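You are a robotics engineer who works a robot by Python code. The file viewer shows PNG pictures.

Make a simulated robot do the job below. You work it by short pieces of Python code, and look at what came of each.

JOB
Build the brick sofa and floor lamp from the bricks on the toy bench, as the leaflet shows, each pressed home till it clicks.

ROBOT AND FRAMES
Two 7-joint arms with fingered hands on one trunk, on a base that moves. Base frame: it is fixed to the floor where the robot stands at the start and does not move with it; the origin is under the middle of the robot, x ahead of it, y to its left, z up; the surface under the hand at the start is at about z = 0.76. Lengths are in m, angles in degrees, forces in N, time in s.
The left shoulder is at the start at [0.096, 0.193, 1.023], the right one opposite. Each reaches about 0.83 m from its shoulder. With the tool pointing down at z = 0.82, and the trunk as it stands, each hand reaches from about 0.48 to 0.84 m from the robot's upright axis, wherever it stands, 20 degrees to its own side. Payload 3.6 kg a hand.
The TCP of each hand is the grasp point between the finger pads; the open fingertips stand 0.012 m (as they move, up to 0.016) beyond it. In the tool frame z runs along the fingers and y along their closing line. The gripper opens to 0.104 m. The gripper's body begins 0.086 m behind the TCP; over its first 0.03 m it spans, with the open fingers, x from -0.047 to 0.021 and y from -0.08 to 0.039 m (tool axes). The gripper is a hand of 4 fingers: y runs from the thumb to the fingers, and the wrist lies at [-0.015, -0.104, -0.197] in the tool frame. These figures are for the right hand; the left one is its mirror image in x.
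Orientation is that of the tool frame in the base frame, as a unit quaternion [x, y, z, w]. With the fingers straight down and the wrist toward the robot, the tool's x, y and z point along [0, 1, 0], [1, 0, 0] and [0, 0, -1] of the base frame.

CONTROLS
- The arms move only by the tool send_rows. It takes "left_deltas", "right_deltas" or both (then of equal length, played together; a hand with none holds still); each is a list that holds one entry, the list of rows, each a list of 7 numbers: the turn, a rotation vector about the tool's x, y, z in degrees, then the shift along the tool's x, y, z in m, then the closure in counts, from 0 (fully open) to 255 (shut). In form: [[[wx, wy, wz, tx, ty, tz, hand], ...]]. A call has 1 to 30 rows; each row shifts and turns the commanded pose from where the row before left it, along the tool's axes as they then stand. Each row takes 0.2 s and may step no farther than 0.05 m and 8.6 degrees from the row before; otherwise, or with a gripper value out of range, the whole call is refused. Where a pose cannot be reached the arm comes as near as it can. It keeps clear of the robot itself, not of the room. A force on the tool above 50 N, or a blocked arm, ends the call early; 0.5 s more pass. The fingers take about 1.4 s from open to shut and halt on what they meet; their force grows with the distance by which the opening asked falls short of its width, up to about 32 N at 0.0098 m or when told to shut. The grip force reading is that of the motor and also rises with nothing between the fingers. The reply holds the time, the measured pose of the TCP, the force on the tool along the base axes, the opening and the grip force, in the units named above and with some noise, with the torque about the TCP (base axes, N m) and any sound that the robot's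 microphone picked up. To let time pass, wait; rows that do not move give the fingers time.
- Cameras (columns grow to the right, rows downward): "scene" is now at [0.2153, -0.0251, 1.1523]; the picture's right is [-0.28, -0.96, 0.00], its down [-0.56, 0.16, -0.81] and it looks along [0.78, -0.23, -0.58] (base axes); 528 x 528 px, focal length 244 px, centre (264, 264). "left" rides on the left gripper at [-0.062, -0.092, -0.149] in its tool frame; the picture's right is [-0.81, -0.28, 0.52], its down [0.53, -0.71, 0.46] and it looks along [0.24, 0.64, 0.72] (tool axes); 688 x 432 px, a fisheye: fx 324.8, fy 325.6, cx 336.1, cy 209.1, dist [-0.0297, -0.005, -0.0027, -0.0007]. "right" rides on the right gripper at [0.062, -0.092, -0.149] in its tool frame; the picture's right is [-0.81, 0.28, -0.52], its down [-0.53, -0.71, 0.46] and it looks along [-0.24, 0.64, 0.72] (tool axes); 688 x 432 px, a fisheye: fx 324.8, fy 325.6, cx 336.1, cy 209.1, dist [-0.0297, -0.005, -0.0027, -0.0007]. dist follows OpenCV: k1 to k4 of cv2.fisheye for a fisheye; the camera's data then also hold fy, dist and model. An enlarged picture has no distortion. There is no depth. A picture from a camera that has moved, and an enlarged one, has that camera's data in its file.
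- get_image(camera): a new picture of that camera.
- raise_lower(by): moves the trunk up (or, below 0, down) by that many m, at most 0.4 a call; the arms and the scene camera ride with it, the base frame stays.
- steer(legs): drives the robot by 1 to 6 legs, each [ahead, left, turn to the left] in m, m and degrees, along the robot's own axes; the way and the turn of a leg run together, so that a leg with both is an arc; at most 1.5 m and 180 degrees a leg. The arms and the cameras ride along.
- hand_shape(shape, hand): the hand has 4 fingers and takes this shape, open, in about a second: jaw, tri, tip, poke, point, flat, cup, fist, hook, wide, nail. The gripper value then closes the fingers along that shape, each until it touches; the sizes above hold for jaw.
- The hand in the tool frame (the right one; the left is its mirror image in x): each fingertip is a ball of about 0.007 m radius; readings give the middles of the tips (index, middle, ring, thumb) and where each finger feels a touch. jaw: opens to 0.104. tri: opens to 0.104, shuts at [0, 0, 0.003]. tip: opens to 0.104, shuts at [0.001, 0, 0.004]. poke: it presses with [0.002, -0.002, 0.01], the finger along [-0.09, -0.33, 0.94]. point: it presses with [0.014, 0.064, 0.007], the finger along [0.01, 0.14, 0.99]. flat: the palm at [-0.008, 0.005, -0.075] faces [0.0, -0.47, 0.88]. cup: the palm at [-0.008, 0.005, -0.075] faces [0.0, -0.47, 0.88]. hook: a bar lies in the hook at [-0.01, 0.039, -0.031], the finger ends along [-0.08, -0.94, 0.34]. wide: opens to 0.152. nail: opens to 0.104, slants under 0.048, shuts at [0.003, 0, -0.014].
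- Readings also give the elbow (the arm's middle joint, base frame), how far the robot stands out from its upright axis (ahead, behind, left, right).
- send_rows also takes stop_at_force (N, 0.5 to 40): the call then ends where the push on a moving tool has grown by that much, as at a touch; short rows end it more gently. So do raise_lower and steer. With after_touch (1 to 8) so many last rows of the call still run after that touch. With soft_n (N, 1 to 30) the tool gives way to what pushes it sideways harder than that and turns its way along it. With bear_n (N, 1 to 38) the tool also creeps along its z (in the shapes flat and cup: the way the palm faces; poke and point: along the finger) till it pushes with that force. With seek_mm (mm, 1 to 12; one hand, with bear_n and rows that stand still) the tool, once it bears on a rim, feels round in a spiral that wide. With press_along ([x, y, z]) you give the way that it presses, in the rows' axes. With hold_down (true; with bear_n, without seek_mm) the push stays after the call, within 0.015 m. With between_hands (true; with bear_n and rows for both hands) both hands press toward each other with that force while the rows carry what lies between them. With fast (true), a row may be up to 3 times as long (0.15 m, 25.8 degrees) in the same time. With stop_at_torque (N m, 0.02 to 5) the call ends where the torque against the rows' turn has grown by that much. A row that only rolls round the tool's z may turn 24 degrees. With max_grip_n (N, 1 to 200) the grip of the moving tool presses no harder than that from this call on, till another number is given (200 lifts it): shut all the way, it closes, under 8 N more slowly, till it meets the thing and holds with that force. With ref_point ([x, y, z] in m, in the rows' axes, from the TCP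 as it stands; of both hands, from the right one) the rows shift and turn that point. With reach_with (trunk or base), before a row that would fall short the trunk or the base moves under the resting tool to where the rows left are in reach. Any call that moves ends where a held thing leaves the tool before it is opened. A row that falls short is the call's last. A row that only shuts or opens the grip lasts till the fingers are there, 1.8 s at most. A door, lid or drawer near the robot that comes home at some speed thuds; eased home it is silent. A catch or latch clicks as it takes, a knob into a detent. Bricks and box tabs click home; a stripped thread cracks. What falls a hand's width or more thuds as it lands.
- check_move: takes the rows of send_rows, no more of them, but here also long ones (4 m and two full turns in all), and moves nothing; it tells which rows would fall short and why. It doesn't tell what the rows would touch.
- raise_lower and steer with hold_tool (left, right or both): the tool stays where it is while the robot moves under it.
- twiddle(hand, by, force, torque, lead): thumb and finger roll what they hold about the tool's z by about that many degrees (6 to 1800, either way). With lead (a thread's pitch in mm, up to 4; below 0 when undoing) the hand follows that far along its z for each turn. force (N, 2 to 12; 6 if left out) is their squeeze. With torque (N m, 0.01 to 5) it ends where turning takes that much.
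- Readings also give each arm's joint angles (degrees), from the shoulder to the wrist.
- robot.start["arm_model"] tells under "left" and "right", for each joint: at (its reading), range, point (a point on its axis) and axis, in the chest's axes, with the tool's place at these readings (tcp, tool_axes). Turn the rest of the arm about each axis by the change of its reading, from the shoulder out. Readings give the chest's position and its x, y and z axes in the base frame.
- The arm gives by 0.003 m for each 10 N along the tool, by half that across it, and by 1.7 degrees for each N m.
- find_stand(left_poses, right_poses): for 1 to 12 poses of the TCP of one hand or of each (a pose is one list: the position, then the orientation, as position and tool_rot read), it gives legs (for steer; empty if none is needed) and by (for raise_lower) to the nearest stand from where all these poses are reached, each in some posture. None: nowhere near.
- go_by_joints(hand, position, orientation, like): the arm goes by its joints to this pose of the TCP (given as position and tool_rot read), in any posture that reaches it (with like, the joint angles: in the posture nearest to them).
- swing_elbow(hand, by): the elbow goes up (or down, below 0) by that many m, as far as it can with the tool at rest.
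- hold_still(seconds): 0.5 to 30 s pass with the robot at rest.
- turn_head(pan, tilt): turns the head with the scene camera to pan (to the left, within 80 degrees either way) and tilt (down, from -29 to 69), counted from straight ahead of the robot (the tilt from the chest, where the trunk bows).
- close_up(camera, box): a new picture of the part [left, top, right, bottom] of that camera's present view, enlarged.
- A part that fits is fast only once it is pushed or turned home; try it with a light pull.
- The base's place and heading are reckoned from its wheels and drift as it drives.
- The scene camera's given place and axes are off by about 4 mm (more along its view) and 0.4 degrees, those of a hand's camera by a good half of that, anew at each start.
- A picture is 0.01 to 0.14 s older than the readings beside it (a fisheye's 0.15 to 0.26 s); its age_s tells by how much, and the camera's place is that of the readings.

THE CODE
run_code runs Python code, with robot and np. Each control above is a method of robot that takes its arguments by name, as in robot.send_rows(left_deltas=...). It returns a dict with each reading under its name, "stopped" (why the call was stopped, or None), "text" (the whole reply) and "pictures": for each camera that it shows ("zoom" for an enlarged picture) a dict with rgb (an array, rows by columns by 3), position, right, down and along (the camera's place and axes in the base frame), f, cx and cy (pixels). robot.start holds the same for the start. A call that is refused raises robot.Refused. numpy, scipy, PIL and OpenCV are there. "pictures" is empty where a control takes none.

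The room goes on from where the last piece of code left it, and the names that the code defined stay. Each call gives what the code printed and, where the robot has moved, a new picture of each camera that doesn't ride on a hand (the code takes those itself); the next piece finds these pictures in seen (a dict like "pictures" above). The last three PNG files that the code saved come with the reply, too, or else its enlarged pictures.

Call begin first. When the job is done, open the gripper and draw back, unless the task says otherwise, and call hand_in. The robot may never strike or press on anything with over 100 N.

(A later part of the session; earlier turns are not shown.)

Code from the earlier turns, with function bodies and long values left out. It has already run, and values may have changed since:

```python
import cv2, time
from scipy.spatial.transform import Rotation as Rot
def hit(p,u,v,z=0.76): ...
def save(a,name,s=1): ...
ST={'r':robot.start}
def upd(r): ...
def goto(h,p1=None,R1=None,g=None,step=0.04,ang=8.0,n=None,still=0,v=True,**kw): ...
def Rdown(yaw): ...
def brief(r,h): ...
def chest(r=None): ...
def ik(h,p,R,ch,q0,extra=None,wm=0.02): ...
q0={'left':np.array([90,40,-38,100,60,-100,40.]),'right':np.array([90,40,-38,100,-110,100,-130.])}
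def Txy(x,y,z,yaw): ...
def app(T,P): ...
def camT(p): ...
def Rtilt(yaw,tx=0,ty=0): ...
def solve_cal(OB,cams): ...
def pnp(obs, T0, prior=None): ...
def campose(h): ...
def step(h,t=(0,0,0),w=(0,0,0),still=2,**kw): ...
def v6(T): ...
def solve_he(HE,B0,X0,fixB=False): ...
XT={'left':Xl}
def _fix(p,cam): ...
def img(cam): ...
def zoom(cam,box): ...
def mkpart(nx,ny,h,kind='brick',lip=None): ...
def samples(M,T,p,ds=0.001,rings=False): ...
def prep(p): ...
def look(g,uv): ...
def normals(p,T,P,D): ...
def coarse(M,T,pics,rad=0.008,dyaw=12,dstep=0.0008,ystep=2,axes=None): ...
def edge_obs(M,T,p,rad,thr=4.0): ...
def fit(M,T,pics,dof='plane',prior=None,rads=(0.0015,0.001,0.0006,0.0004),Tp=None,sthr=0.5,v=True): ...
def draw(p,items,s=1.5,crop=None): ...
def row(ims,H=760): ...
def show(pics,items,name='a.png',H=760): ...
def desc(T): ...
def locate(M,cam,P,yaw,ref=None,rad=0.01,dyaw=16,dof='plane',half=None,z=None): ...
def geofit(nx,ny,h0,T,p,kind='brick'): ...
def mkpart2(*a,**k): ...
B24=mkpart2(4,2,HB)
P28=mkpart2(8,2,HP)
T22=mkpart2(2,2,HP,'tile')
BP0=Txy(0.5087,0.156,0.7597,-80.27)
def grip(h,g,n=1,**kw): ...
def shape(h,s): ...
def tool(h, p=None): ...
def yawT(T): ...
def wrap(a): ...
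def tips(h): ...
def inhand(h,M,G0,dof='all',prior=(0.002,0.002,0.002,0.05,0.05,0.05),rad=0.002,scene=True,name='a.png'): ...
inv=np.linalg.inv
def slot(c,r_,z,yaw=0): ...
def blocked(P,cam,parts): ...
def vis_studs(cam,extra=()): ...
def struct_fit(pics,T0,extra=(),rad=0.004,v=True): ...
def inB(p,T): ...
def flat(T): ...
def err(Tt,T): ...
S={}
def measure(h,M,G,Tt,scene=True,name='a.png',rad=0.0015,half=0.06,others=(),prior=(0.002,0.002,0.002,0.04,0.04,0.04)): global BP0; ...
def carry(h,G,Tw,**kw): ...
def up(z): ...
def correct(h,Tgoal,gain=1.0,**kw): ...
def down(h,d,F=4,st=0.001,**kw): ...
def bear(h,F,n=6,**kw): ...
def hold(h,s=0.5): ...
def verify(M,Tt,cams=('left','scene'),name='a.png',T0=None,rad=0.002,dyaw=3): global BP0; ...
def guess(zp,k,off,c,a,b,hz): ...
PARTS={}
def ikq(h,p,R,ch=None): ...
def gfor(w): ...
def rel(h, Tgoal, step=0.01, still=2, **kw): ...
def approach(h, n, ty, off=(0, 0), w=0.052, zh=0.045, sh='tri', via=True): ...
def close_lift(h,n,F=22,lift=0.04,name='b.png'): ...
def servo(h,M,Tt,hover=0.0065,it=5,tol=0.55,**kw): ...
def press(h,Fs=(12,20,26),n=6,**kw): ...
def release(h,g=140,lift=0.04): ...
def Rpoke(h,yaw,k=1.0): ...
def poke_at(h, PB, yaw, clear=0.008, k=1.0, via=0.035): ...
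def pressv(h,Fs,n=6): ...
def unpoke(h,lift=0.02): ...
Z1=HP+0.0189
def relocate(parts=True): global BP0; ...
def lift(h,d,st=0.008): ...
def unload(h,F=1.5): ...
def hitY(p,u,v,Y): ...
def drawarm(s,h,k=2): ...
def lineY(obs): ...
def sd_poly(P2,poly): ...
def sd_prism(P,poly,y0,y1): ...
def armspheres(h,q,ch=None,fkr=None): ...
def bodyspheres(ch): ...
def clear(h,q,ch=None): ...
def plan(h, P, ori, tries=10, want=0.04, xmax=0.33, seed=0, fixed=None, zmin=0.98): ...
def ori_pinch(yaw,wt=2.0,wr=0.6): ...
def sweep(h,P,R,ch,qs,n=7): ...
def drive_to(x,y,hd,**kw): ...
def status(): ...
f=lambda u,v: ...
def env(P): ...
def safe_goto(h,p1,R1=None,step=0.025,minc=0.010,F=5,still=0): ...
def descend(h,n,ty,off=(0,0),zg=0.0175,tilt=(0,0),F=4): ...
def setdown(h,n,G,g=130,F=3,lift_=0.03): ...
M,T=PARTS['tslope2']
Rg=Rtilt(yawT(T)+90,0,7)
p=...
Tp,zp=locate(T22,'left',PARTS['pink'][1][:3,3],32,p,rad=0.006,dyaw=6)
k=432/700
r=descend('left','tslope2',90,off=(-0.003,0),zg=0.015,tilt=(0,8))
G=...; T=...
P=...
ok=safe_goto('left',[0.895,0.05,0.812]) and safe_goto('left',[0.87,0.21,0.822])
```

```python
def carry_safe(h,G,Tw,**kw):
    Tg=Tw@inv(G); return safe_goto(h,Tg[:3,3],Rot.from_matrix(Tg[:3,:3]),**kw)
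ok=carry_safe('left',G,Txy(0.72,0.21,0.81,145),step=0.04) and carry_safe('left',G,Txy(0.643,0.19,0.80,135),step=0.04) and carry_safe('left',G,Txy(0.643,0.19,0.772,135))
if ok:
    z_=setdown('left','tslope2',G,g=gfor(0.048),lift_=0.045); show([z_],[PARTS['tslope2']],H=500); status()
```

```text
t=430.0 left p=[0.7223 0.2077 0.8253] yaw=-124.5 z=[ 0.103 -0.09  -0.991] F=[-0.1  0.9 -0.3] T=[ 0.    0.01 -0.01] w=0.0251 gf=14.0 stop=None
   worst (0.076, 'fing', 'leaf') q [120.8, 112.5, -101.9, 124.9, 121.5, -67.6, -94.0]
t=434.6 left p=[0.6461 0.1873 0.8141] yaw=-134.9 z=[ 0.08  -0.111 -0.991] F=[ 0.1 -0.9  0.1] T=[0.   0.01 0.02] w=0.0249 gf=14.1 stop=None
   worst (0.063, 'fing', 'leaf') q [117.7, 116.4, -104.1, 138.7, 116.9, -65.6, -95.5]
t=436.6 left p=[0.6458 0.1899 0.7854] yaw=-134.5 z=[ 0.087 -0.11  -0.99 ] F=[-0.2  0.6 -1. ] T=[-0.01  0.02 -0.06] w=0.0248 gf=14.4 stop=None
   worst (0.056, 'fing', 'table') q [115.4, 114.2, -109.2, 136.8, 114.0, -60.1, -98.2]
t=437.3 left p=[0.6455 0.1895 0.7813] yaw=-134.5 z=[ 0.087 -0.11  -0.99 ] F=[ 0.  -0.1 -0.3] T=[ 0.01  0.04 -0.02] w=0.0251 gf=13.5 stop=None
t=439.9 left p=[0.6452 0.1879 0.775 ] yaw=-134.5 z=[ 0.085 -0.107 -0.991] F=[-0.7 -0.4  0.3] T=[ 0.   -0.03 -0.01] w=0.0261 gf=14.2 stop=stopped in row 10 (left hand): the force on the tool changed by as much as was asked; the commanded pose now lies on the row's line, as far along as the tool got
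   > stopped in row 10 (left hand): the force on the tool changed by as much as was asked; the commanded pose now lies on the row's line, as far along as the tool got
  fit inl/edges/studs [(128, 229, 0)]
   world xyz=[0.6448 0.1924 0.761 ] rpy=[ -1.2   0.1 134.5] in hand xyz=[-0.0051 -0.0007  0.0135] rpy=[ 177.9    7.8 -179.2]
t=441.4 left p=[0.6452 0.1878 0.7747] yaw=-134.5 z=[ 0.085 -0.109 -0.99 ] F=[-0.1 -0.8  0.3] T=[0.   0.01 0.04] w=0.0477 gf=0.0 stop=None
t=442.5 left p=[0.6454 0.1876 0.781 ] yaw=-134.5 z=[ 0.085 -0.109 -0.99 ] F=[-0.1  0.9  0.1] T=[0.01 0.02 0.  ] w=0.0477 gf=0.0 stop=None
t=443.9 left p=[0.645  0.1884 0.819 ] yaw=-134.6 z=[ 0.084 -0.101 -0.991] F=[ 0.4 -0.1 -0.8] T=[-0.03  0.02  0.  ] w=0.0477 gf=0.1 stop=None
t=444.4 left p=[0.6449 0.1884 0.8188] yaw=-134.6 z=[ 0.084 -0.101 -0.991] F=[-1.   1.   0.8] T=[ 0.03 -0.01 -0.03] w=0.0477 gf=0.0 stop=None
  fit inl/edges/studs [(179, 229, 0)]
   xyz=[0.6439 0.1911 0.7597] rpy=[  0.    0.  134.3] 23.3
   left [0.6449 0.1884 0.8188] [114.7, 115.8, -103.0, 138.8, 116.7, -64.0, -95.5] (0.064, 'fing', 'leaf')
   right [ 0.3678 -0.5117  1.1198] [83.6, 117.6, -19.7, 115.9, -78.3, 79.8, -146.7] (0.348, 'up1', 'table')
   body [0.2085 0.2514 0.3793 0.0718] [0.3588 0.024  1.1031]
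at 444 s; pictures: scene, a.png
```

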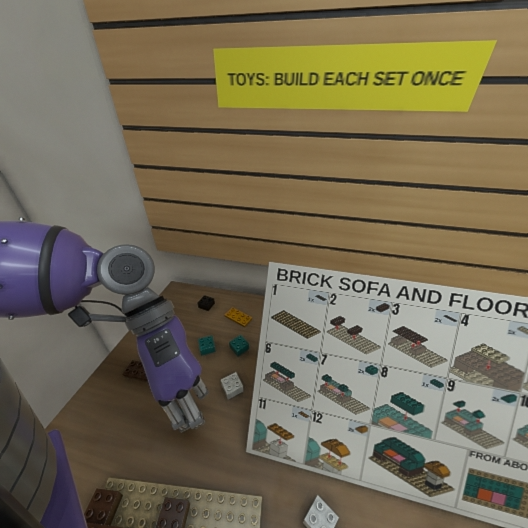

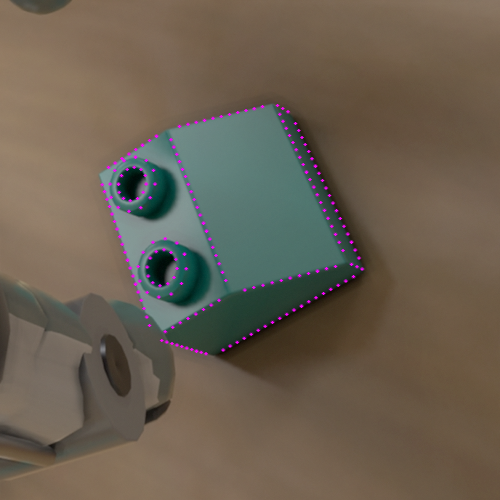

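```python
M,T=PARTS['teal3']
for z in (0.803,0.776):
  for ty in (4,8):
    q,e,m=ik('left',np.array([T[0,3],T[1,3],z]),Rtilt(yawT(T)-90,0,ty),chest(),np.array([123,40,-107,80,105,-37,-34.])); print(z,ty,q.round(0),round(e,4),clear('left',q))
q0b=dict(q0); Pp=np.array([0.861,-0.314,0.771])
print('left -58'); x=plan('left',Pp,ori_pinch(-58,8,2),6)
q0['right']=np.array([65,77,-48,101,-60,41,112.])
for yw in (122,):
    print('right',yw); xr1=plan('right',Pp,ori_pinch(yw,8,4),8)
q0['right']=np.array([90,75,-65,112,-101,48,-159.])
print('right 32'); xr2=plan('right',Pp,ori_pinch(32,8,2),8)
```

```text
0.803 4 [ 119.   35. -100.   72.  110.  -43.  -39.] 0.0 (0.007, 'wr2', 'wall')
0.803 8 [ 121.   36. -104.   77.  105.  -39.  -35.] 0.0 (0.02, 'wr2', 'wall')
0.776 4 [ 118.   33. -105.   70.  114.  -39.  -42.] 0.0 (0.008, 'wr2', 'wall')
0.776 8 [ 119.   35. -106.   75.  107.  -36.  -37.] 0.0 (0.02, 'wr2', 'wall')
left -58
  cost 1.80 q [ 97.  25. -74.  70.  76. -38.  24.] stand [  0.33   0.08   1.09 -35.  ] err 0.0005 y [ 0.55 -0.83  0.09] z [-0.33 -0.32 -0.89] (0.004, 'elbow', 'leaf')
  cost 1.80 q [ 97.  25. -74.  70.  76. -38.  24.] stand [  0.33   0.08   1.09 -35.  ] err 0.0005 y [ 0.55 -0.83  0.09] z [-0.33 -0.32 -0.89] (0.004, 'elbow', 'leaf')
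right 122
  cost 0.26 q [ 18. 101. -12.  89. -37.  66.  60.] stand [ 0.31 -0.09  1.07 25.77] err 0.0001 y [-0.52  0.86 -0.02] z [ 0.14  0.06 -0.99] (0.033, 'wr2', 'wall')
  cost 0.27 q [ 63.  70. -61.  73. -61.  71.  63.] stand [ 0.33 -0.09  1.19 20.63] err 0.0001 y [-0.52  0.86 -0.02] z [ 0.14  0.06 -0.99] (0.032, 'wr2', 'wall')
right 32
  cost 0.41 q [  92.   69.  -74.  107.  -92.   42. -168.] stand [ 0.33 -0.16  1.08  6.71] err 0.0002 y [ 0.85  0.53 -0.02] z [-0.19  0.26 -0.95] (0.02, 'cam', 'leaf')
  cost 0.41 q [  95.   67.  -71.  105.  -92.   47. -168.] stand [ 0.32 -0.16  1.06  5.42] err 0.0002 y [ 0.85  0.53 -0.02] z [-0.19  0.26 -0.95] (0.02, 'cam', 'leaf')
at 444 s; pictures: none, as the robot has not moved
```

```python
M,T=PARTS['teal3']; Rg=Rtilt(yawT(T)-90,0,8)
r=grip('left',gfor(0.052),2)
ok=safe_goto('left',[0.74,0.21,0.83],Rtilt(-110,0,8),step=0.04) and safe_goto('left',[0.87,0.20,0.82],Rg,step=0.04) and safe_goto('left',[0.89,0.03,0.803],step=0.04) and safe_goto('left',[T[0,3],T[1,3],0.801],still=3)
if ok:
    p=img('left'); T,z_=locate(M,'left',T[:3,3],yawT(T),p,rad=0.006,dyaw=4); PARTS['teal3']=(M,T); S['ToolW']=camT(p)@inv(XT['left'])
    save(row([p['rgb'],draw(z_,[(M,T)])],700),'a.png')
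```

```text
t=451.0 left p=[0.7395 0.2119 0.8284] yaw=-110.4 z=[ 0.126 -0.05  -0.991] F=[0.2 0.2 0.1] T=[-0.   -0.01  0.01] w=0.051 gf=0.0 stop=None
   worst (0.061, 'fing', 'leaf') q [116.4, 115.1, -98.8, 125.9, 120.2, -58.9, -84.2]
t=458.1 left p=[0.8708 0.1998 0.8199] yaw=-97.6 z=[ 0.14 -0.02 -0.99] F=[-0.2 -0.7  0.7] T=[-0.02 -0.01  0.03] w=0.051 gf=0.1 stop=None
   worst (0.056, 'wr2', 'wall') q [115.1, 97.5, -96.2, 102.3, 122.8, -54.7, -78.3]
t=467.1 left p=[0.8896 0.0296 0.8034] yaw=-97.6 z=[ 0.14 -0.02 -0.99] F=[0.2 0.1 0.4] T=[ 0.   -0.05 -0.01] w=0.051 gf=0.0 stop=None
   worst (0.031, 'wr2', 'wall') q [114.6, 72.8, -97.7, 100.3, 108.2, -42.9, -52.6]
t=480.1 left p=[ 0.898  -0.1921  0.8009] yaw=-97.6 z=[ 0.14 -0.02 -0.99] F=[0.3 0.3 0.2] T=[0.01 0.   0.02] w=0.051 gf=0.0 stop=None
   worst (0.02, 'wr2', 'wall') q [116.0, 35.7, -97.5, 75.1, 101.0, -41.5, -35.4]
  fit inl/edges/studs [(250, 318, 6)]
   xyz=[ 0.8977 -0.1937  0.7597] rpy=[ 0.   0.  -7.1] 21.0
at 480 s; pictures: scene, a.png
```

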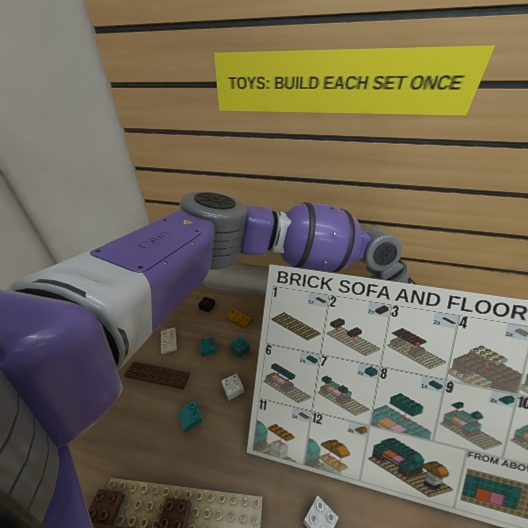

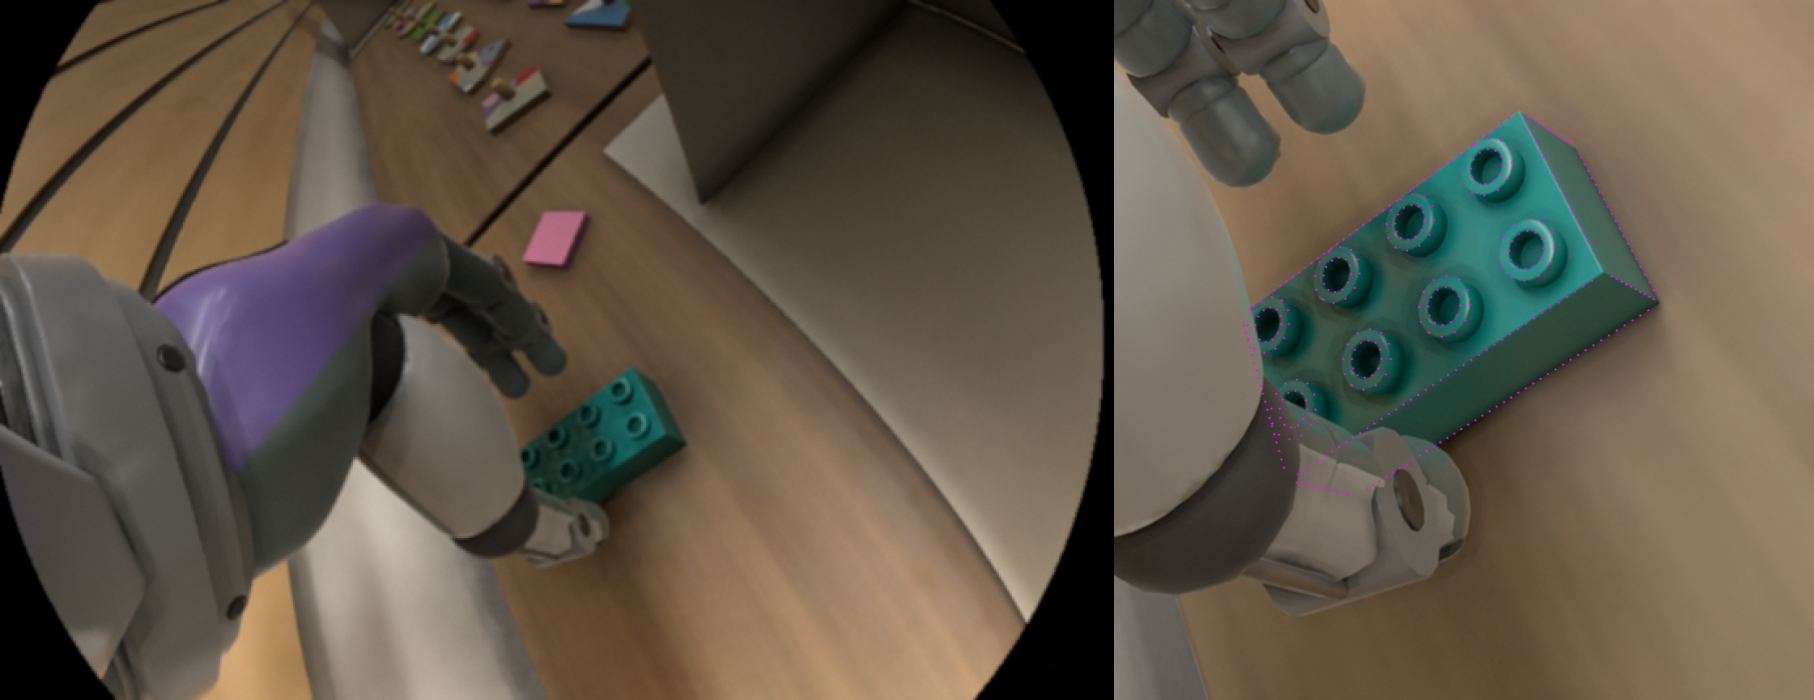

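```python
Tp,zp=locate(T22,'left',PARTS['pink'][1][:3,3],32,p,rad=0.004,dyaw=4); PARTS['pink']=(T22,Tp); Pp=Tp[:3,3]+[0,0,0.011]
qc=np.array(ST['r']['left_joint angles'])
for yw,tx,ty in [(-90,0,0),(-90,-15,0),(-90,-20,-8),(-80,-20,-8),(-100,-20,0),(-70,-20,-15),(-58,-10,-20),(-110,-15,5),(-120,-15,10)]:
    R=Rtilt(yw,tx,ty)
    for ez in (1.0,1.08):
        q,e,m=ik('left',Pp,R,chest(),qc,extra=lambda P_,R_,pts,axs:np.array([(pts[3][2]-ez)*5])); print(yw,tx,ty,R.as_matrix()[:,2].round(2),ez,q.round(0),round(e,4),clear('left',q))
r=descend('left','teal3',-90,zg=0.015,tilt=(0,8))
if not r['stopped']:
    G=close_lift('left','teal3',F=14,lift=0.032,name=None); status()
    G,T=inhand('left',M,G,scene=False)
```

```text
fit inl/edges/studs [(164, 183, 0)]
   xyz=[ 0.8608 -0.3131  0.7597] rpy=[ 0.   0.  32.1] 24.1
-90 0 0 [ 0.  0. -1.] 1.0 [103.  10. -73.  47.  84. -52. -30.] 0.0 (-0.047, 'elbow', 'leaf')
-90 0 0 [ 0.  0. -1.] 1.08 [ 122.    7. -125.   47.  141.  -33.  -41.] 0.0 (-0.003, 'fore', 'leaf')
-90 -15 0 [ 0.   -0.26 -0.97] 1.0 [104.  20. -86.  58. 106. -31. -38.] 0.0 (-0.042, 'elbow', 'leaf')
-90 -15 0 [ 0.   -0.26 -0.97] 1.08 [ 120.   16. -123.   58.  164.  -18.  -68.] 0.0 (-0.015, 'elbow', 'leaf')
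-90 -20 -8 [-0.13 -0.34 -0.93] 1.0 [104.  20. -90.  52. 132. -31. -55.] 0.0 (-0.044, 'elbow', 'leaf')
-90 -20 -8 [-0.13 -0.34 -0.93] 1.08 [ 113.   18. -111.   52.  164.  -26.  -71.] 0.0002 (-0.049, 'elbow', 'leaf')
-80 -20 -8 [-0.07 -0.36 -0.93] 1.0 [104.  24. -91.  64. 107. -20. -24.] 0.0 (-0.023, 'elbow', 'leaf')
-80 -20 -8 [-0.07 -0.36 -0.93] 1.08 [ 117.   21. -118.   64.  164.  -10.  -61.] 0.0001 (-0.028, 'elbow', 'leaf')
-100 -20 0 [-0.06 -0.34 -0.94] 1.0 [104.  18. -88.  48. 134. -38. -70.] 0.0 (-0.055, 'elbow', 'leaf')
-100 -20 0 [-0.06 -0.34 -0.94] 1.08 [ 113.   16. -110.   48.  164.  -33.  -83.] 0.0002 (-0.05, 'elbow', 'leaf')
-70 -20 -15 [-0.11 -0.4  -0.91] 1.0 [104.  25. -93.  68.  86. -15.   9.] 0.0 (-0.015, 'elbow', 'leaf')
-70 -20 -15 [-0.11 -0.4  -0.91] 1.08 [ 117.   21. -119.   68.  153.   -2.  -39.] 0.0001 (-0.023, 'elbow', 'leaf')
-58 -10 -20 [-0.19 -0.33 -0.93] 1.0 [104.  23. -89.  67.  73. -27.  30.] 0.0 (-0.027, 'elbow', 'leaf')
-58 -10 -20 [-0.19 -0.33 -0.93] 1.08 [ 123.   17. -126.   67.   97.   -7.   36.] 0.0 (-0.004, 'elbow', 'leaf')
-110 -15 5 [-0.01 -0.27 -0.96] 1.0 [104.  12. -81.  39. 124. -50. -77.] 0.0 (-0.052, 'elbow', 'leaf')
-110 -15 5 [-0.01 -0.27 -0.96] 1.08 [ 114.   11. -115.   39.  164.  -43.  -90.] 0.0002 (-0.038, 'elbow', 'leaf')
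-120 -15 10 [ 0.02 -0.31 -0.95] 1.0 [103.   7. -74.  27. 122. -60. -93.] 0.0 (-0.04, 'elbow', 'leaf')
-120 -15 10 [ 0.02 -0.31 -0.95] 1.08 [ 112.    7. -112.   28.  164.  -54. -102.] 0.0003 (-0.032, 'elbow', 'leaf')
t=481.9 left p=[ 0.8985 -0.1962  0.7749] yaw=-96.9 z=[ 0.139 -0.008 -0.99 ] F=[0.8 0.9 1.2] T=[-0.02  0.01 -0.02] w=0.051 gf=0.0 stop=None
t=483.6 left p=[ 0.8987 -0.1959  0.7747] yaw=-96.9 z=[ 0.141 -0.007 -0.99 ] F=[ 0.5 -0.9  0.3] T=[-0.   -0.01  0.06] w=0.0273 gf=14.0 stop=None
   tips [[-8.7, 19.0, 3.0], [8.0, 19.4, 4.3], [24.4, -7.6, -59.1], [0.2, -21.9, 3.1]] touch [[-0.0085, 0.0138, 0.0042], [0.0075, 0.0144, 0.0036], None, [-0.0002, -0.0172, 0.0029]]
t=484.7 left p=[ 0.8985 -0.1948  0.7808] yaw=-96.9 z=[ 0.141 -0.007 -0.99 ] F=[ 0.3  0.  -0.3] T=[ 0.02  0.01 -0.02] w=0.0265 gf=13.9 stop=None
  fit inl/edges/studs [(201, 318, 3)]
   world xyz=[ 0.8978 -0.1937  0.7923] rpy=[ 0.8  0.9 -6.9] in hand xyz=[-0.0026 -0.0005  0.0141] rpy=[-179.7   -8.9   -0.2]
   left [ 0.8979 -0.1939  0.8053] [116.8, 35.1, -97.9, 74.9, 100.7, -42.0, -33.8] (0.019, 'wr2', 'wall')
   right [ 0.3679 -0.5116  1.1198] [84.0, 117.5, -21.0, 116.6, -78.8, 79.1, -146.4] (0.353, 'up1', 'table')
   body [0.2131 0.2561 0.3813 0.0756] [0.3574 0.0263 1.1088]
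  fit inl/edges/studs [(196, 318, 3)]
   world xyz=[ 0.8978 -0.1937  0.7923] rpy=[ 0.8  0.8 -6.8] in hand xyz=[-0.0026 -0.0004  0.0141] rpy=[-179.7   -8.9   -0.2]
at 486 s; pictures: scene, a.png
```

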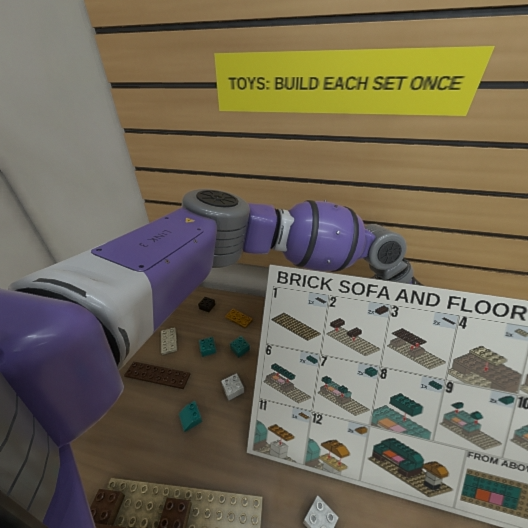

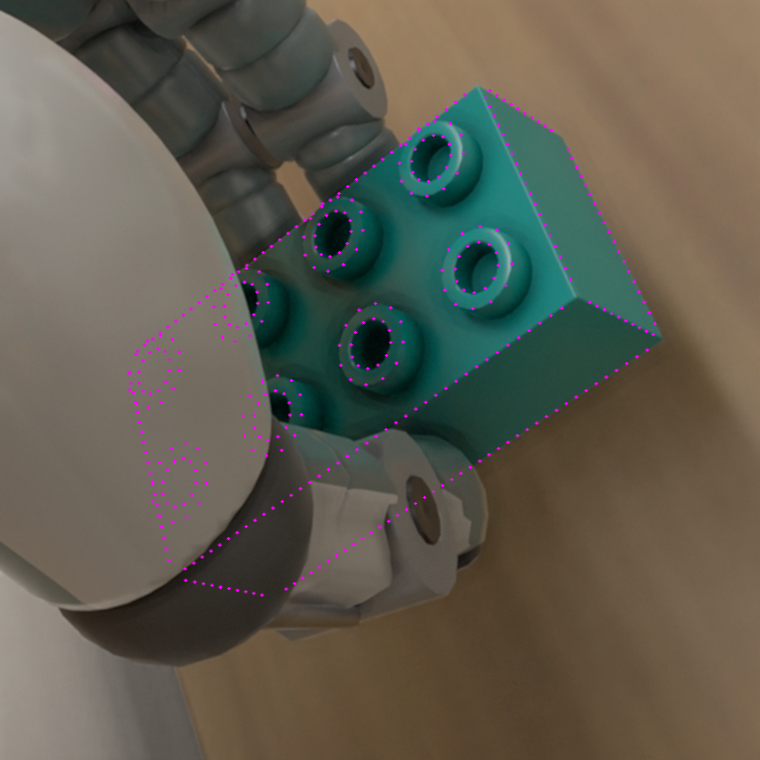

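```python
ok=safe_goto('left',[0.89,0.03,0.808],step=0.035) and safe_goto('left',[0.87,0.21,0.822],step=0.04) and safe_goto('left',[0.72,0.29,0.86],Rtilt(-75,0,8),step=0.04)
if ok:
    r=drive_to(0.20,0.07,-15,hold_tool='left'); status()
    r=goto('left',[0.64,0.30,0.86],Rtilt(-60,0,8))
    r=drive_to(0.09,0.08,0,hold_tool='left'); status()
    r=upd(robot.turn_head(pan=10,tilt=42))
```

```text
t=498.0 left p=[0.8881 0.0292 0.8084] yaw=-97.1 z=[ 0.133 -0.013 -0.991] F=[-0.4 -0.1  0.5] T=[-0.03  0.01 -0.02] w=0.0258 gf=14.2 stop=None
   worst (0.02, 'wr2', 'wall') q [115.6, 73.0, -97.5, 100.7, 107.9, -44.0, -51.0]
t=507.6 left p=[0.8691 0.209  0.823 ] yaw=-97.0 z=[ 0.132 -0.013 -0.991] F=[-0.2 -0.8  0. ] T=[ 0.01 -0.02  0.  ] w=0.0263 gf=13.8 stop=None
   worst (0.034, 'wr2', 'wall') q [111.1, 97.9, -93.5, 101.2, 124.1, -54.8, -79.6]
t=516.8 left p=[0.7203 0.2897 0.8595] yaw=-74.9 z=[ 0.138  0.034 -0.99 ] F=[-0.2  0.6 -1. ] T=[-0.02  0.01 -0.03] w=0.0255 gf=13.9 stop=None
   worst (0.093, 'wr2', 'wall') q [111.9, 138.2, -95.5, 132.6, 118.0, -47.7, -66.6]
base [  0.2006   0.0725 -15.2   ] None [0.491, 0.279, 0.566, 0.545]
   left [0.7218 0.2894 0.8597] [107.8, 91.4, -82.1, 112.1, 109.4, -50.9, -50.2] (0.128, 'fing', 'table')
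   right [ 0.429  -0.4576  1.1195] [83.8, 117.5, -20.2, 116.2, -78.5, 79.5, -146.6] (0.337, 'fing', 'leaf')
   body [0.3068 0.3225 0.4581 0.1642] [0.2624 0.0534 1.1049]
t=523.3 left p=[0.6373 0.2993 0.8597] yaw=-60.2 z=[ 0.121  0.07  -0.99 ] F=[ 0.2  0.8 -0.2] T=[ 0.01 -0.   -0.02] w=0.0254 gf=13.8 stop=None
base [0.0927 0.0779 0.    ] None [0.594, 0.279, 0.529, 0.545]
   left [0.6395 0.2993 0.8598] [110.3, 64.1, -80.3, 102.9, 92.7, -52.7, -27.0] (0.13, 'fing', 'table')
   right [ 0.4511 -0.3706  1.1191] [83.8, 117.5, -20.1, 116.1, -78.5, 79.6, -146.6] (0.288, 'fing', 'leaf')
   body [0.3931 0.4089 0.5572 0.2618] [0.158  0.0773 1.1057]
at 530 s; pictures: scene
```

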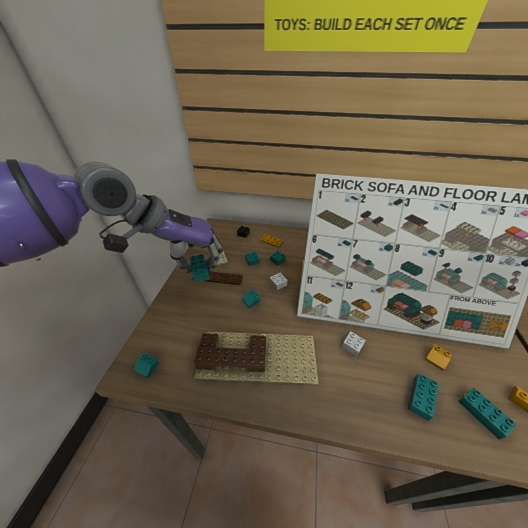

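```python
G,T=inhand('left',B24,G,name=None)
r=carry('left',G,Txy(0.612,0.335,0.80,70)); r=carry('left',G,Txy(0.612,0.335,0.772,70),step=0.01)
z_=setdown('left','teal3',G,g=gfor(0.048),lift_=0.05)
r=shape('left','tip'); r=grip('left',134,2)
r=goto('left',[0.62,0.42,0.90],Rdown(-70))
s2=relocate(False)
def refind(names,rad=0.007,dyaw=4,name='a.png'):
    s=img('scene'); ims=[]
    for n in names:
        M,T=PARTS[n]; print(n,end=' '); T1,z_=locate(M,'scene',T[:3,3],yawT(T),s,rad=rad,dyaw=dyaw); PARTS[n]=(M,T1); ims.append(cv2.resize(draw(z_,[(M,T1)],1),(400,400)))
    if name:
        while len(ims)%min(5,len(names)): ims.append(ims[0]*0)
        k=min(5,len(names)); save(np.vstack([np.hstack(ims[i:i+k]) for i in range(0,len(ims),k)]),name)
refind(['bplate2','tslope2','teal3','cream'])
```

```text
fit inl/edges/studs [(203, 318, 3)]
   world xyz=[0.6392 0.3016 0.8458] rpy=[ 0.7  0.3 29. ] in hand xyz=[-0.0018 -0.0005  0.0146] rpy=[-179.5   -8.1    1.2]
t=531.8 left p=[0.6126 0.3348 0.8153] yaw=-18.9 z=[ 0.057  0.13  -0.99 ] F=[-0.6 -0.7  0.3] T=[ 0.    0.01 -0.01] w=0.025 gf=13.9 stop=None
t=532.9 left p=[0.6109 0.3352 0.787 ] yaw=-19.0 z=[ 0.056  0.132 -0.99 ] F=[-0.5  0.4  0.3] T=[-0.01  0.    0.01] w=0.025 gf=13.9 stop=None
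t=533.8 left p=[0.6115 0.3346 0.7794] yaw=-19.0 z=[ 0.056  0.132 -0.99 ] F=[-0.4  0.1 -0.4] T=[ 0.01  0.02 -0.02] w=0.0248 gf=14.5 stop=None
t=536.3 left p=[0.6126 0.3349 0.7739] yaw=-19.0 z=[ 0.056  0.132 -0.99 ] F=[-0.5  0.1  1.3] T=[ 0.04 -0.01  0.  ] w=0.0259 gf=14.3 stop=stopped in row 10 (left hand): the force on the tool changed by as much as was asked; the commanded pose now lies on the row's line, as far along as the tool got
   > stopped in row 10 (left hand): the force on the tool changed by as much as was asked; the commanded pose now lies on the row's line, as far along as the tool got
  fit inl/edges/studs [(192, 318, 4)]
   world xyz=[0.6116 0.3353 0.7588] rpy=[ 0.3 -0.3 71.7] in hand xyz=[-0.0022 -0.0005  0.0144] rpy=[-179.1   -7.9   -0.6]
t=537.8 left p=[0.6125 0.335  0.7736] yaw=-19.0 z=[ 0.056  0.132 -0.99 ] F=[ 0.1 -0.  -0.8] T=[ 0.01 -0.04  0.03] w=0.0486 gf=0.1 stop=None
t=538.8 left p=[0.6114 0.3349 0.7807] yaw=-19.0 z=[ 0.057  0.133 -0.989] F=[ 0.4  0.4 -0.5] T=[-0.   -0.01  0.04] w=0.0486 gf=0.1 stop=None
t=540.4 left p=[0.6137 0.3347 0.8239] yaw=-19.0 z=[ 0.057  0.133 -0.989] F=[ 0.2 -0.5 -0.1] T=[0.   0.02 0.01] w=0.0486 gf=0.0 stop=None
t=540.9 left p=[0.6136 0.3351 0.8234] yaw=-19.1 z=[ 0.058  0.13  -0.99 ] F=[-0.2 -0.8 -0.1] T=[-0.    0.01  0.02] w=0.0486 gf=0.1 stop=None
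  fit inl/edges/studs [(274, 318, 7)]
   xyz=[0.6124 0.3341 0.7597] rpy=[ 0.   0.  71.4] 21.2
t=545.5 left p=[0.6192 0.4195 0.8999] yaw=-69.6 z=[-0.006 -0.007 -1.   ] F=[-0.3 -0.6 -0.4] T=[ 0.01 -0.02  0.02] w=0.05 gf=0.1 stop=None
   struct[scene] studs 75/76 med 0.03 xyz=[0.5125 0.1484 0.7597] rpy=[ -0.    0.1 -82.1]
   shift xyz=[0.0016 0.0019 0.    ] rpy=[ 0.   0.  -0.3]
bplate2   fit inl/edges/studs [(360, 471, 10)]
   xyz=[0.7039 0.2925 0.7597] rpy=[  0.    0.  -88.2] 22.2
tslope2   fit inl/edges/studs [(131, 229, 2)]
   xyz=[0.6463 0.1908 0.7597] rpy=[  0.    0.  133.8] 21.7
teal3   fit inl/edges/studs [(227, 318, 8)]
   xyz=[0.6113 0.3342 0.7597] rpy=[ 0.   0.  71.4] 22.1
cream   fit inl/edges/studs [(131, 215, 8)]
   xyz=[0.7837 0.3145 0.7597] rpy=[ 0.   0.  32.3] 22.6
at 546 s; pictures: scene, a.png
```

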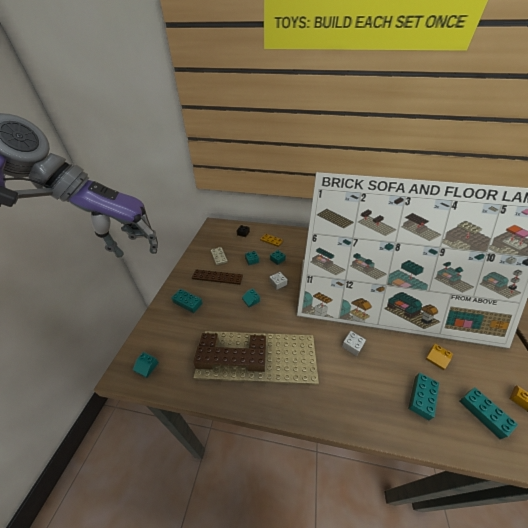

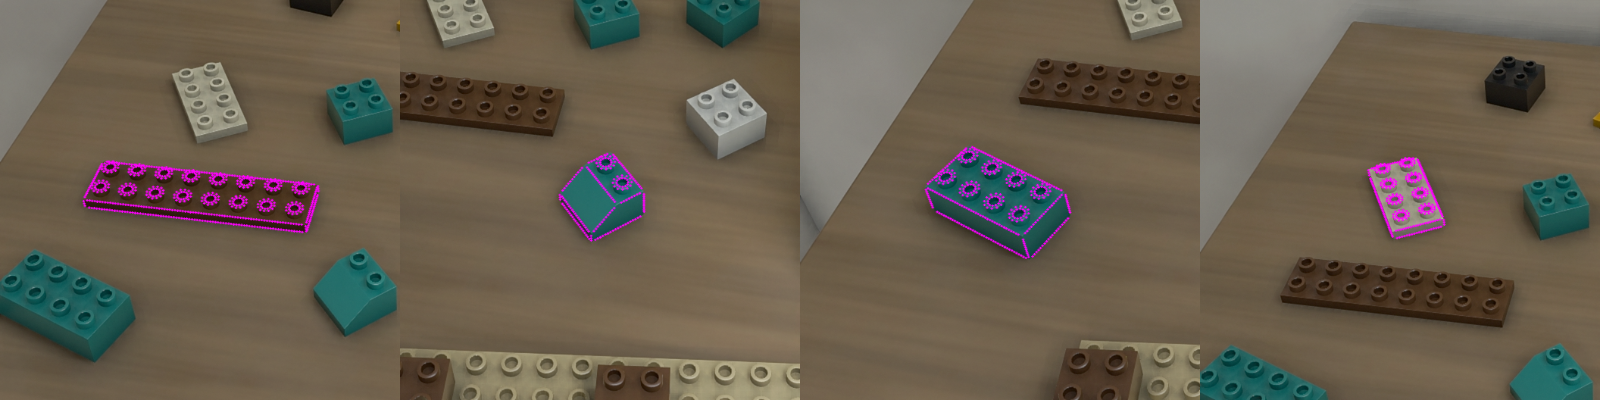

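```python
PR=(0.003,0.003,0.003,0.08,0.05,0.05)
def studpick(h,n,ty=0,g=134):
    M,T=PARTS[n]; R=Rdown(yawT(T)+ty)
    if ST['r'][h+'_shape']!='tip': shape(h,'tip')
    grip(h,g,2,max_grip_n=20)
    goto(h,[T[0,3],T[1,3],0.83],R,v=False); r=goto(h,[T[0,3],T[1,3],0.795],R,step=0.02,still=3)
    p=img(h); T,z_=locate(M,h,T[:3,3],yawT(T),p,rad=0.004,dyaw=3); PARTS[n]=(M,T); S['ToolW']=camT(p)@inv(XT[h])
    r=descend(h,n,ty,zg=0.023); r=down(h,0.010,3); r=bear(h,4,4); tips(h)
    G,T=inhand(h,M,inv(tool(h))@T,dof='z',prior=None,name=None)
    r=grip(h,220,3,max_grip_n=6); brief(r,h); r=down(h,-0.014,None,0.002); tips(h)
    G,T=inhand(h,M,G,rad=0.003,prior=(0.004,0.004,0.004,0.1,0.1,0.1)); S['G']=G; return G,T
print(ikq('left',[0.704,0.2925,0.78],Rdown(-88)))
G,T=studpick('left','bplate2')
```

```text
(array([106.,  37., -78.,  51., 116., -75., -82.]), np.float64(0.0), 40)
t=548.6 left p=[0.7038 0.2924 0.794 ] yaw=-87.9 z=[ 0.002 -0.001 -1.   ] F=[ 0.8  0.  -0.2] T=[-0.02 -0.02 -0.04] w=0.05 gf=0.1 stop=None
  fit inl/edges/studs [(308, 471, 10)]
   xyz=[0.7027 0.2946 0.7597] rpy=[  0.    0.  -88.3] 17.1
t=549.6 left p=[0.7039 0.2925 0.7827] yaw=-88.3 z=[-0.001 -0.002 -1.   ] F=[-0.1 -0.3  0.3] T=[-0.01  0.02  0.  ] w=0.05 gf=0.1 stop=None
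t=551.6 left p=[0.7037 0.2922 0.7794] yaw=-88.3 z=[-0.002 -0.    -1.   ] F=[-0.2  0.6 -0.1] T=[ 0.    0.01 -0.01] w=0.0493 gf=0.1 stop=stopped in row 7 (left hand): the force on the tool changed by as much as was asked; the commanded pose now lies on the row's line, as far along as the tool got
   > stopped in row 7 (left hand): the force on the tool changed by as much as was asked; the commanded pose now lies on the row's line, as far along as the tool got
t=552.5 left p=[0.7043 0.2919 0.7793] yaw=-88.3 z=[-0.002 -0.    -1.   ] F=[0.5 0.3 3.6] T=[0.   0.02 0.05] w=0.0498 gf=0.0 stop=None
   tips [[-0.6, 31.4, 4.2], [8.7, -4.0, -47.2], [25.1, -7.3, -55.5], [0.0, -33.1, 2.3]] touch [[-0.0015, 0.0347, 0.0096], None, None, [-0.0032, -0.0373, 0.0115]]
  fit inl/edges/studs [(391, 471, 10)]
   world xyz=[0.7039 0.2931 0.7582] rpy=[  0.1  -0.1 -88. ] in hand xyz=[ 0.0002 -0.0001  0.019 ] rpy=[-179.9   -0.    89.7]
t=553.6 left p=[0.7036 0.2924 0.779 ] yaw=-88.3 z=[ 0.    -0.002 -1.   ] F=[-1.5 -0.3  6.7] T=[-0.02  0.04 -0.02] w=0.0343 gf=5.5 stop=None
t=555.4 left p=[0.7031 0.2918 0.7892] yaw=-88.3 z=[-0.002 -0.    -1.   ] F=[0.  0.  0.9] T=[-0.    0.01 -0.02] w=0.0326 gf=3.6 stop=None
   tips [[-0.2, 22.4, 4.3], [7.9, -4.0, -54.5], [25.2, -5.5, -60.8], [0.4, -26.8, 3.7]] touch [[0.0012, 0.0242, 0.0111], None, None, [-0.0002, -0.029, 0.0107]]
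  fit inl/edges/studs [(390, 471, 8)]
   world xyz=[0.7042 0.2948 0.7692] rpy=[  3.9  -0.1 -88.3] in hand xyz=[ 0.0017 -0.001   0.0202] rpy=[-175.9   -0.    90. ]
at 555 s; pictures: scene, a.png
```

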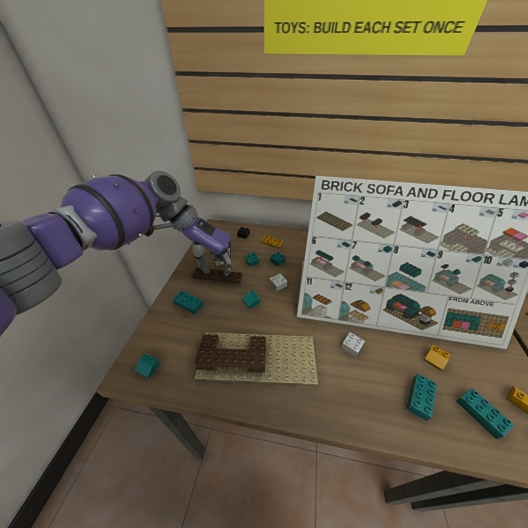

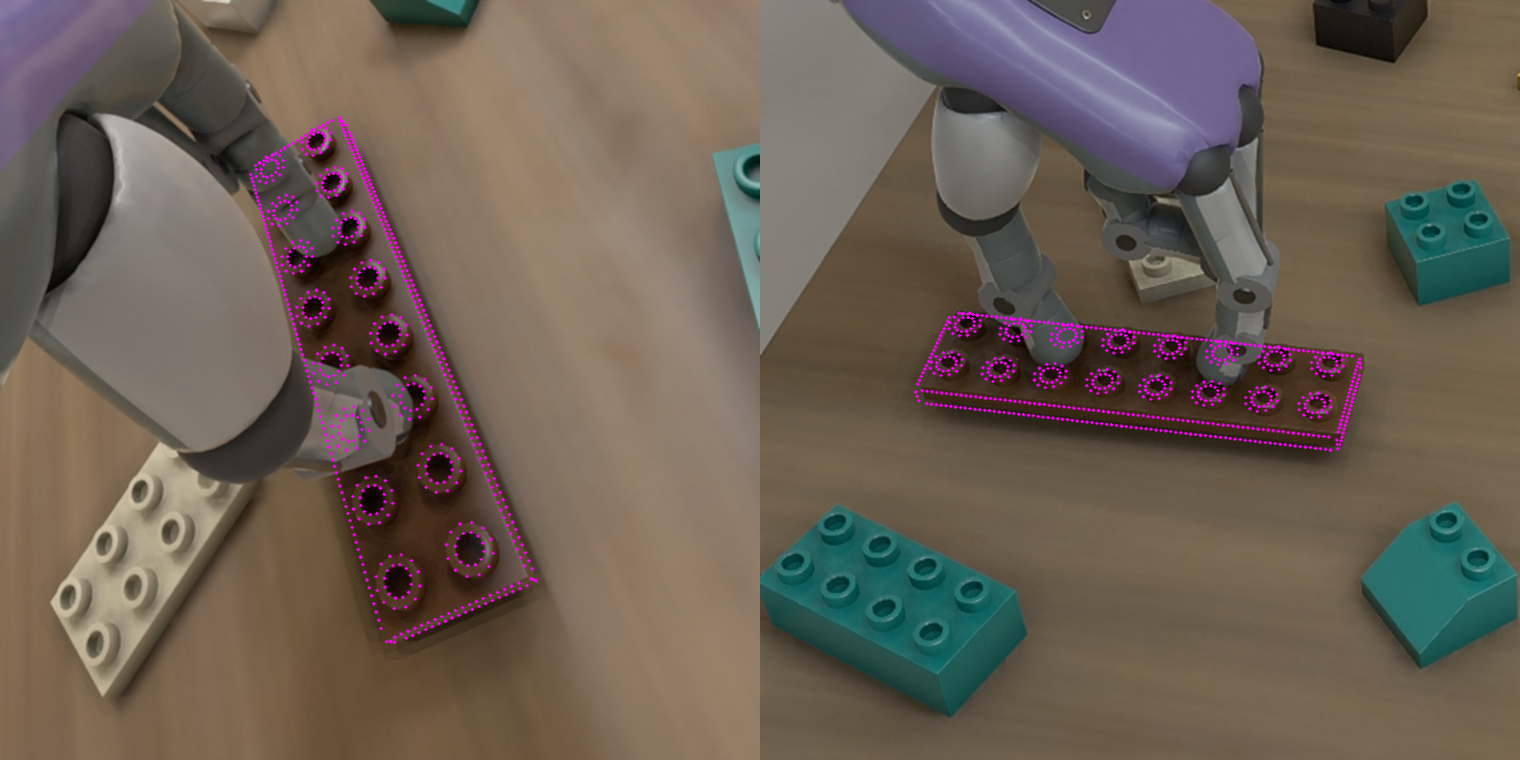

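```python
M=P28; Tt=slot(3.5,3.5,Z1,0)
r=down('left',-0.035,None,0.005)
r=carry('left',G,BP0@Tt@Txy(0,0.002,0.020,0),step=0.012,ang=2,still=2); tips('left')
G,T=measure('left',M,G,Tt,prior=PR,name=None)
ok=servo('left',M,Tt@Txy(0,0.0005,0,0),hover=0.0085,prior=PR,name='b.png',tol=0.5); print(ok)
if ok:
    r=down('left',0.010,3)
    G,T=measure('left',M,S['G'],Tt,prior=PR)
```

```text
t=557.3 left p=[0.7036 0.2935 0.8258] yaw=-88.3 z=[-0.002 -0.    -1.   ] F=[-0.8 -0.7  0.6] T=[ 0.04  0.02 -0.03] w=0.0348 gf=2.5 stop=None
t=561.6 left p=[0.5223 0.1962 0.8238] yaw=-82.1 z=[-0.066 -0.016 -0.998] F=[-0.5  0.4  0. ] T=[ 0.01 -0.03  0.  ] w=0.0352 gf=6.3 stop=None
   tips [[-0.2, 22.4, 4.3], [8.4, -1.7, -57.7], [25.4, -3.7, -64.6], [0.4, -26.8, 3.7]] touch [[0.0003, 0.0248, 0.0107], None, None, [0.0002, -0.0291, 0.0108]]
   struct[left] studs 43/44 med 0.03 xyz=[0.5106 0.1492 0.7606] rpy=[  0.1   0.1 -82.2]
   struct[scene] studs 84/84 med 0.05 xyz=[0.5125 0.1483 0.7598] rpy=[ -0.1   0.1 -82. ]
  fit inl/edges/studs [(335, 471, 6), (273, 407, 10)]
   ERR mm/deg [ 0.05  2.87 18.22  1.62 -0.6   0.07]  in hand xyz=[ 0.0022 -0.0011  0.0212] rpy=[-174.4    0.1   89.9]
   struct[left] studs 46/46 med 0.03 xyz=[0.5127 0.149  0.7602] rpy=[  0.1   0.1 -82.1]
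   struct[scene] studs 83/83 med 0.06 xyz=[0.5126 0.1483 0.7598] rpy=[ -0.1   0.1 -82. ]
  fit inl/edges/studs [(342, 471, 8), (291, 407, 10)]
   ERR mm/deg [-0.29 -0.59 10.65  0.1  -0.14 -0.07]  in hand xyz=[ 0.0019 -0.0011  0.0204] rpy=[-174.5    0.4   90. ]
   struct[left] studs 46/46 med 0.03 xyz=[0.5122 0.1498 0.7597] rpy=[  0.1   0.1 -82.1]
   struct[scene] studs 84/84 med 0.06 xyz=[0.5125 0.1484 0.7598] rpy=[ -0.1   0.1 -82. ]
  fit inl/edges/studs [(352, 471, 8), (273, 407, 10)]
   ERR mm/deg [-0.37  0.17  9.1   0.05 -0.17 -0.08]  in hand xyz=[ 0.0018 -0.0011  0.0202] rpy=[-174.6    0.4   90. ]
True
t=565.5 left p=[0.5207 0.1961 0.8096] yaw=-82.1 z=[-0.093 -0.009 -0.996] F=[-0.3  0.9  0.1] T=[ 0.    0.02 -0.01] w=0.0353 gf=5.2 stop=stopped in row 9 (left hand): the force on the tool changed by as much as was asked; the commanded pose now lies on the row's line, as far along as the tool got
   > stopped in row 9 (left hand): the force on the tool changed by as much as was asked; the commanded pose now lies on the row's line, as far along as the tool got
   struct[left] studs 44/44 med 0.02 xyz=[0.5117 0.148  0.7603] rpy=[ -0.    0.  -82.2]
   struct[scene] studs 83/83 med 0.05 xyz=[0.5126 0.1481 0.7598] rpy=[ -0.1   0.1 -82. ]
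  fit inl/edges/studs [(301, 471, 7), (254, 407, 10)]
   ERR mm/deg [ 0.04  0.09  3.4   0.24 -0.3  -0.13]  in hand xyz=[ 0.0017 -0.0012  0.0203] rpy=[-174.4    0.6   90.1]
at 566 s; pictures: scene, b.png, a.png
```

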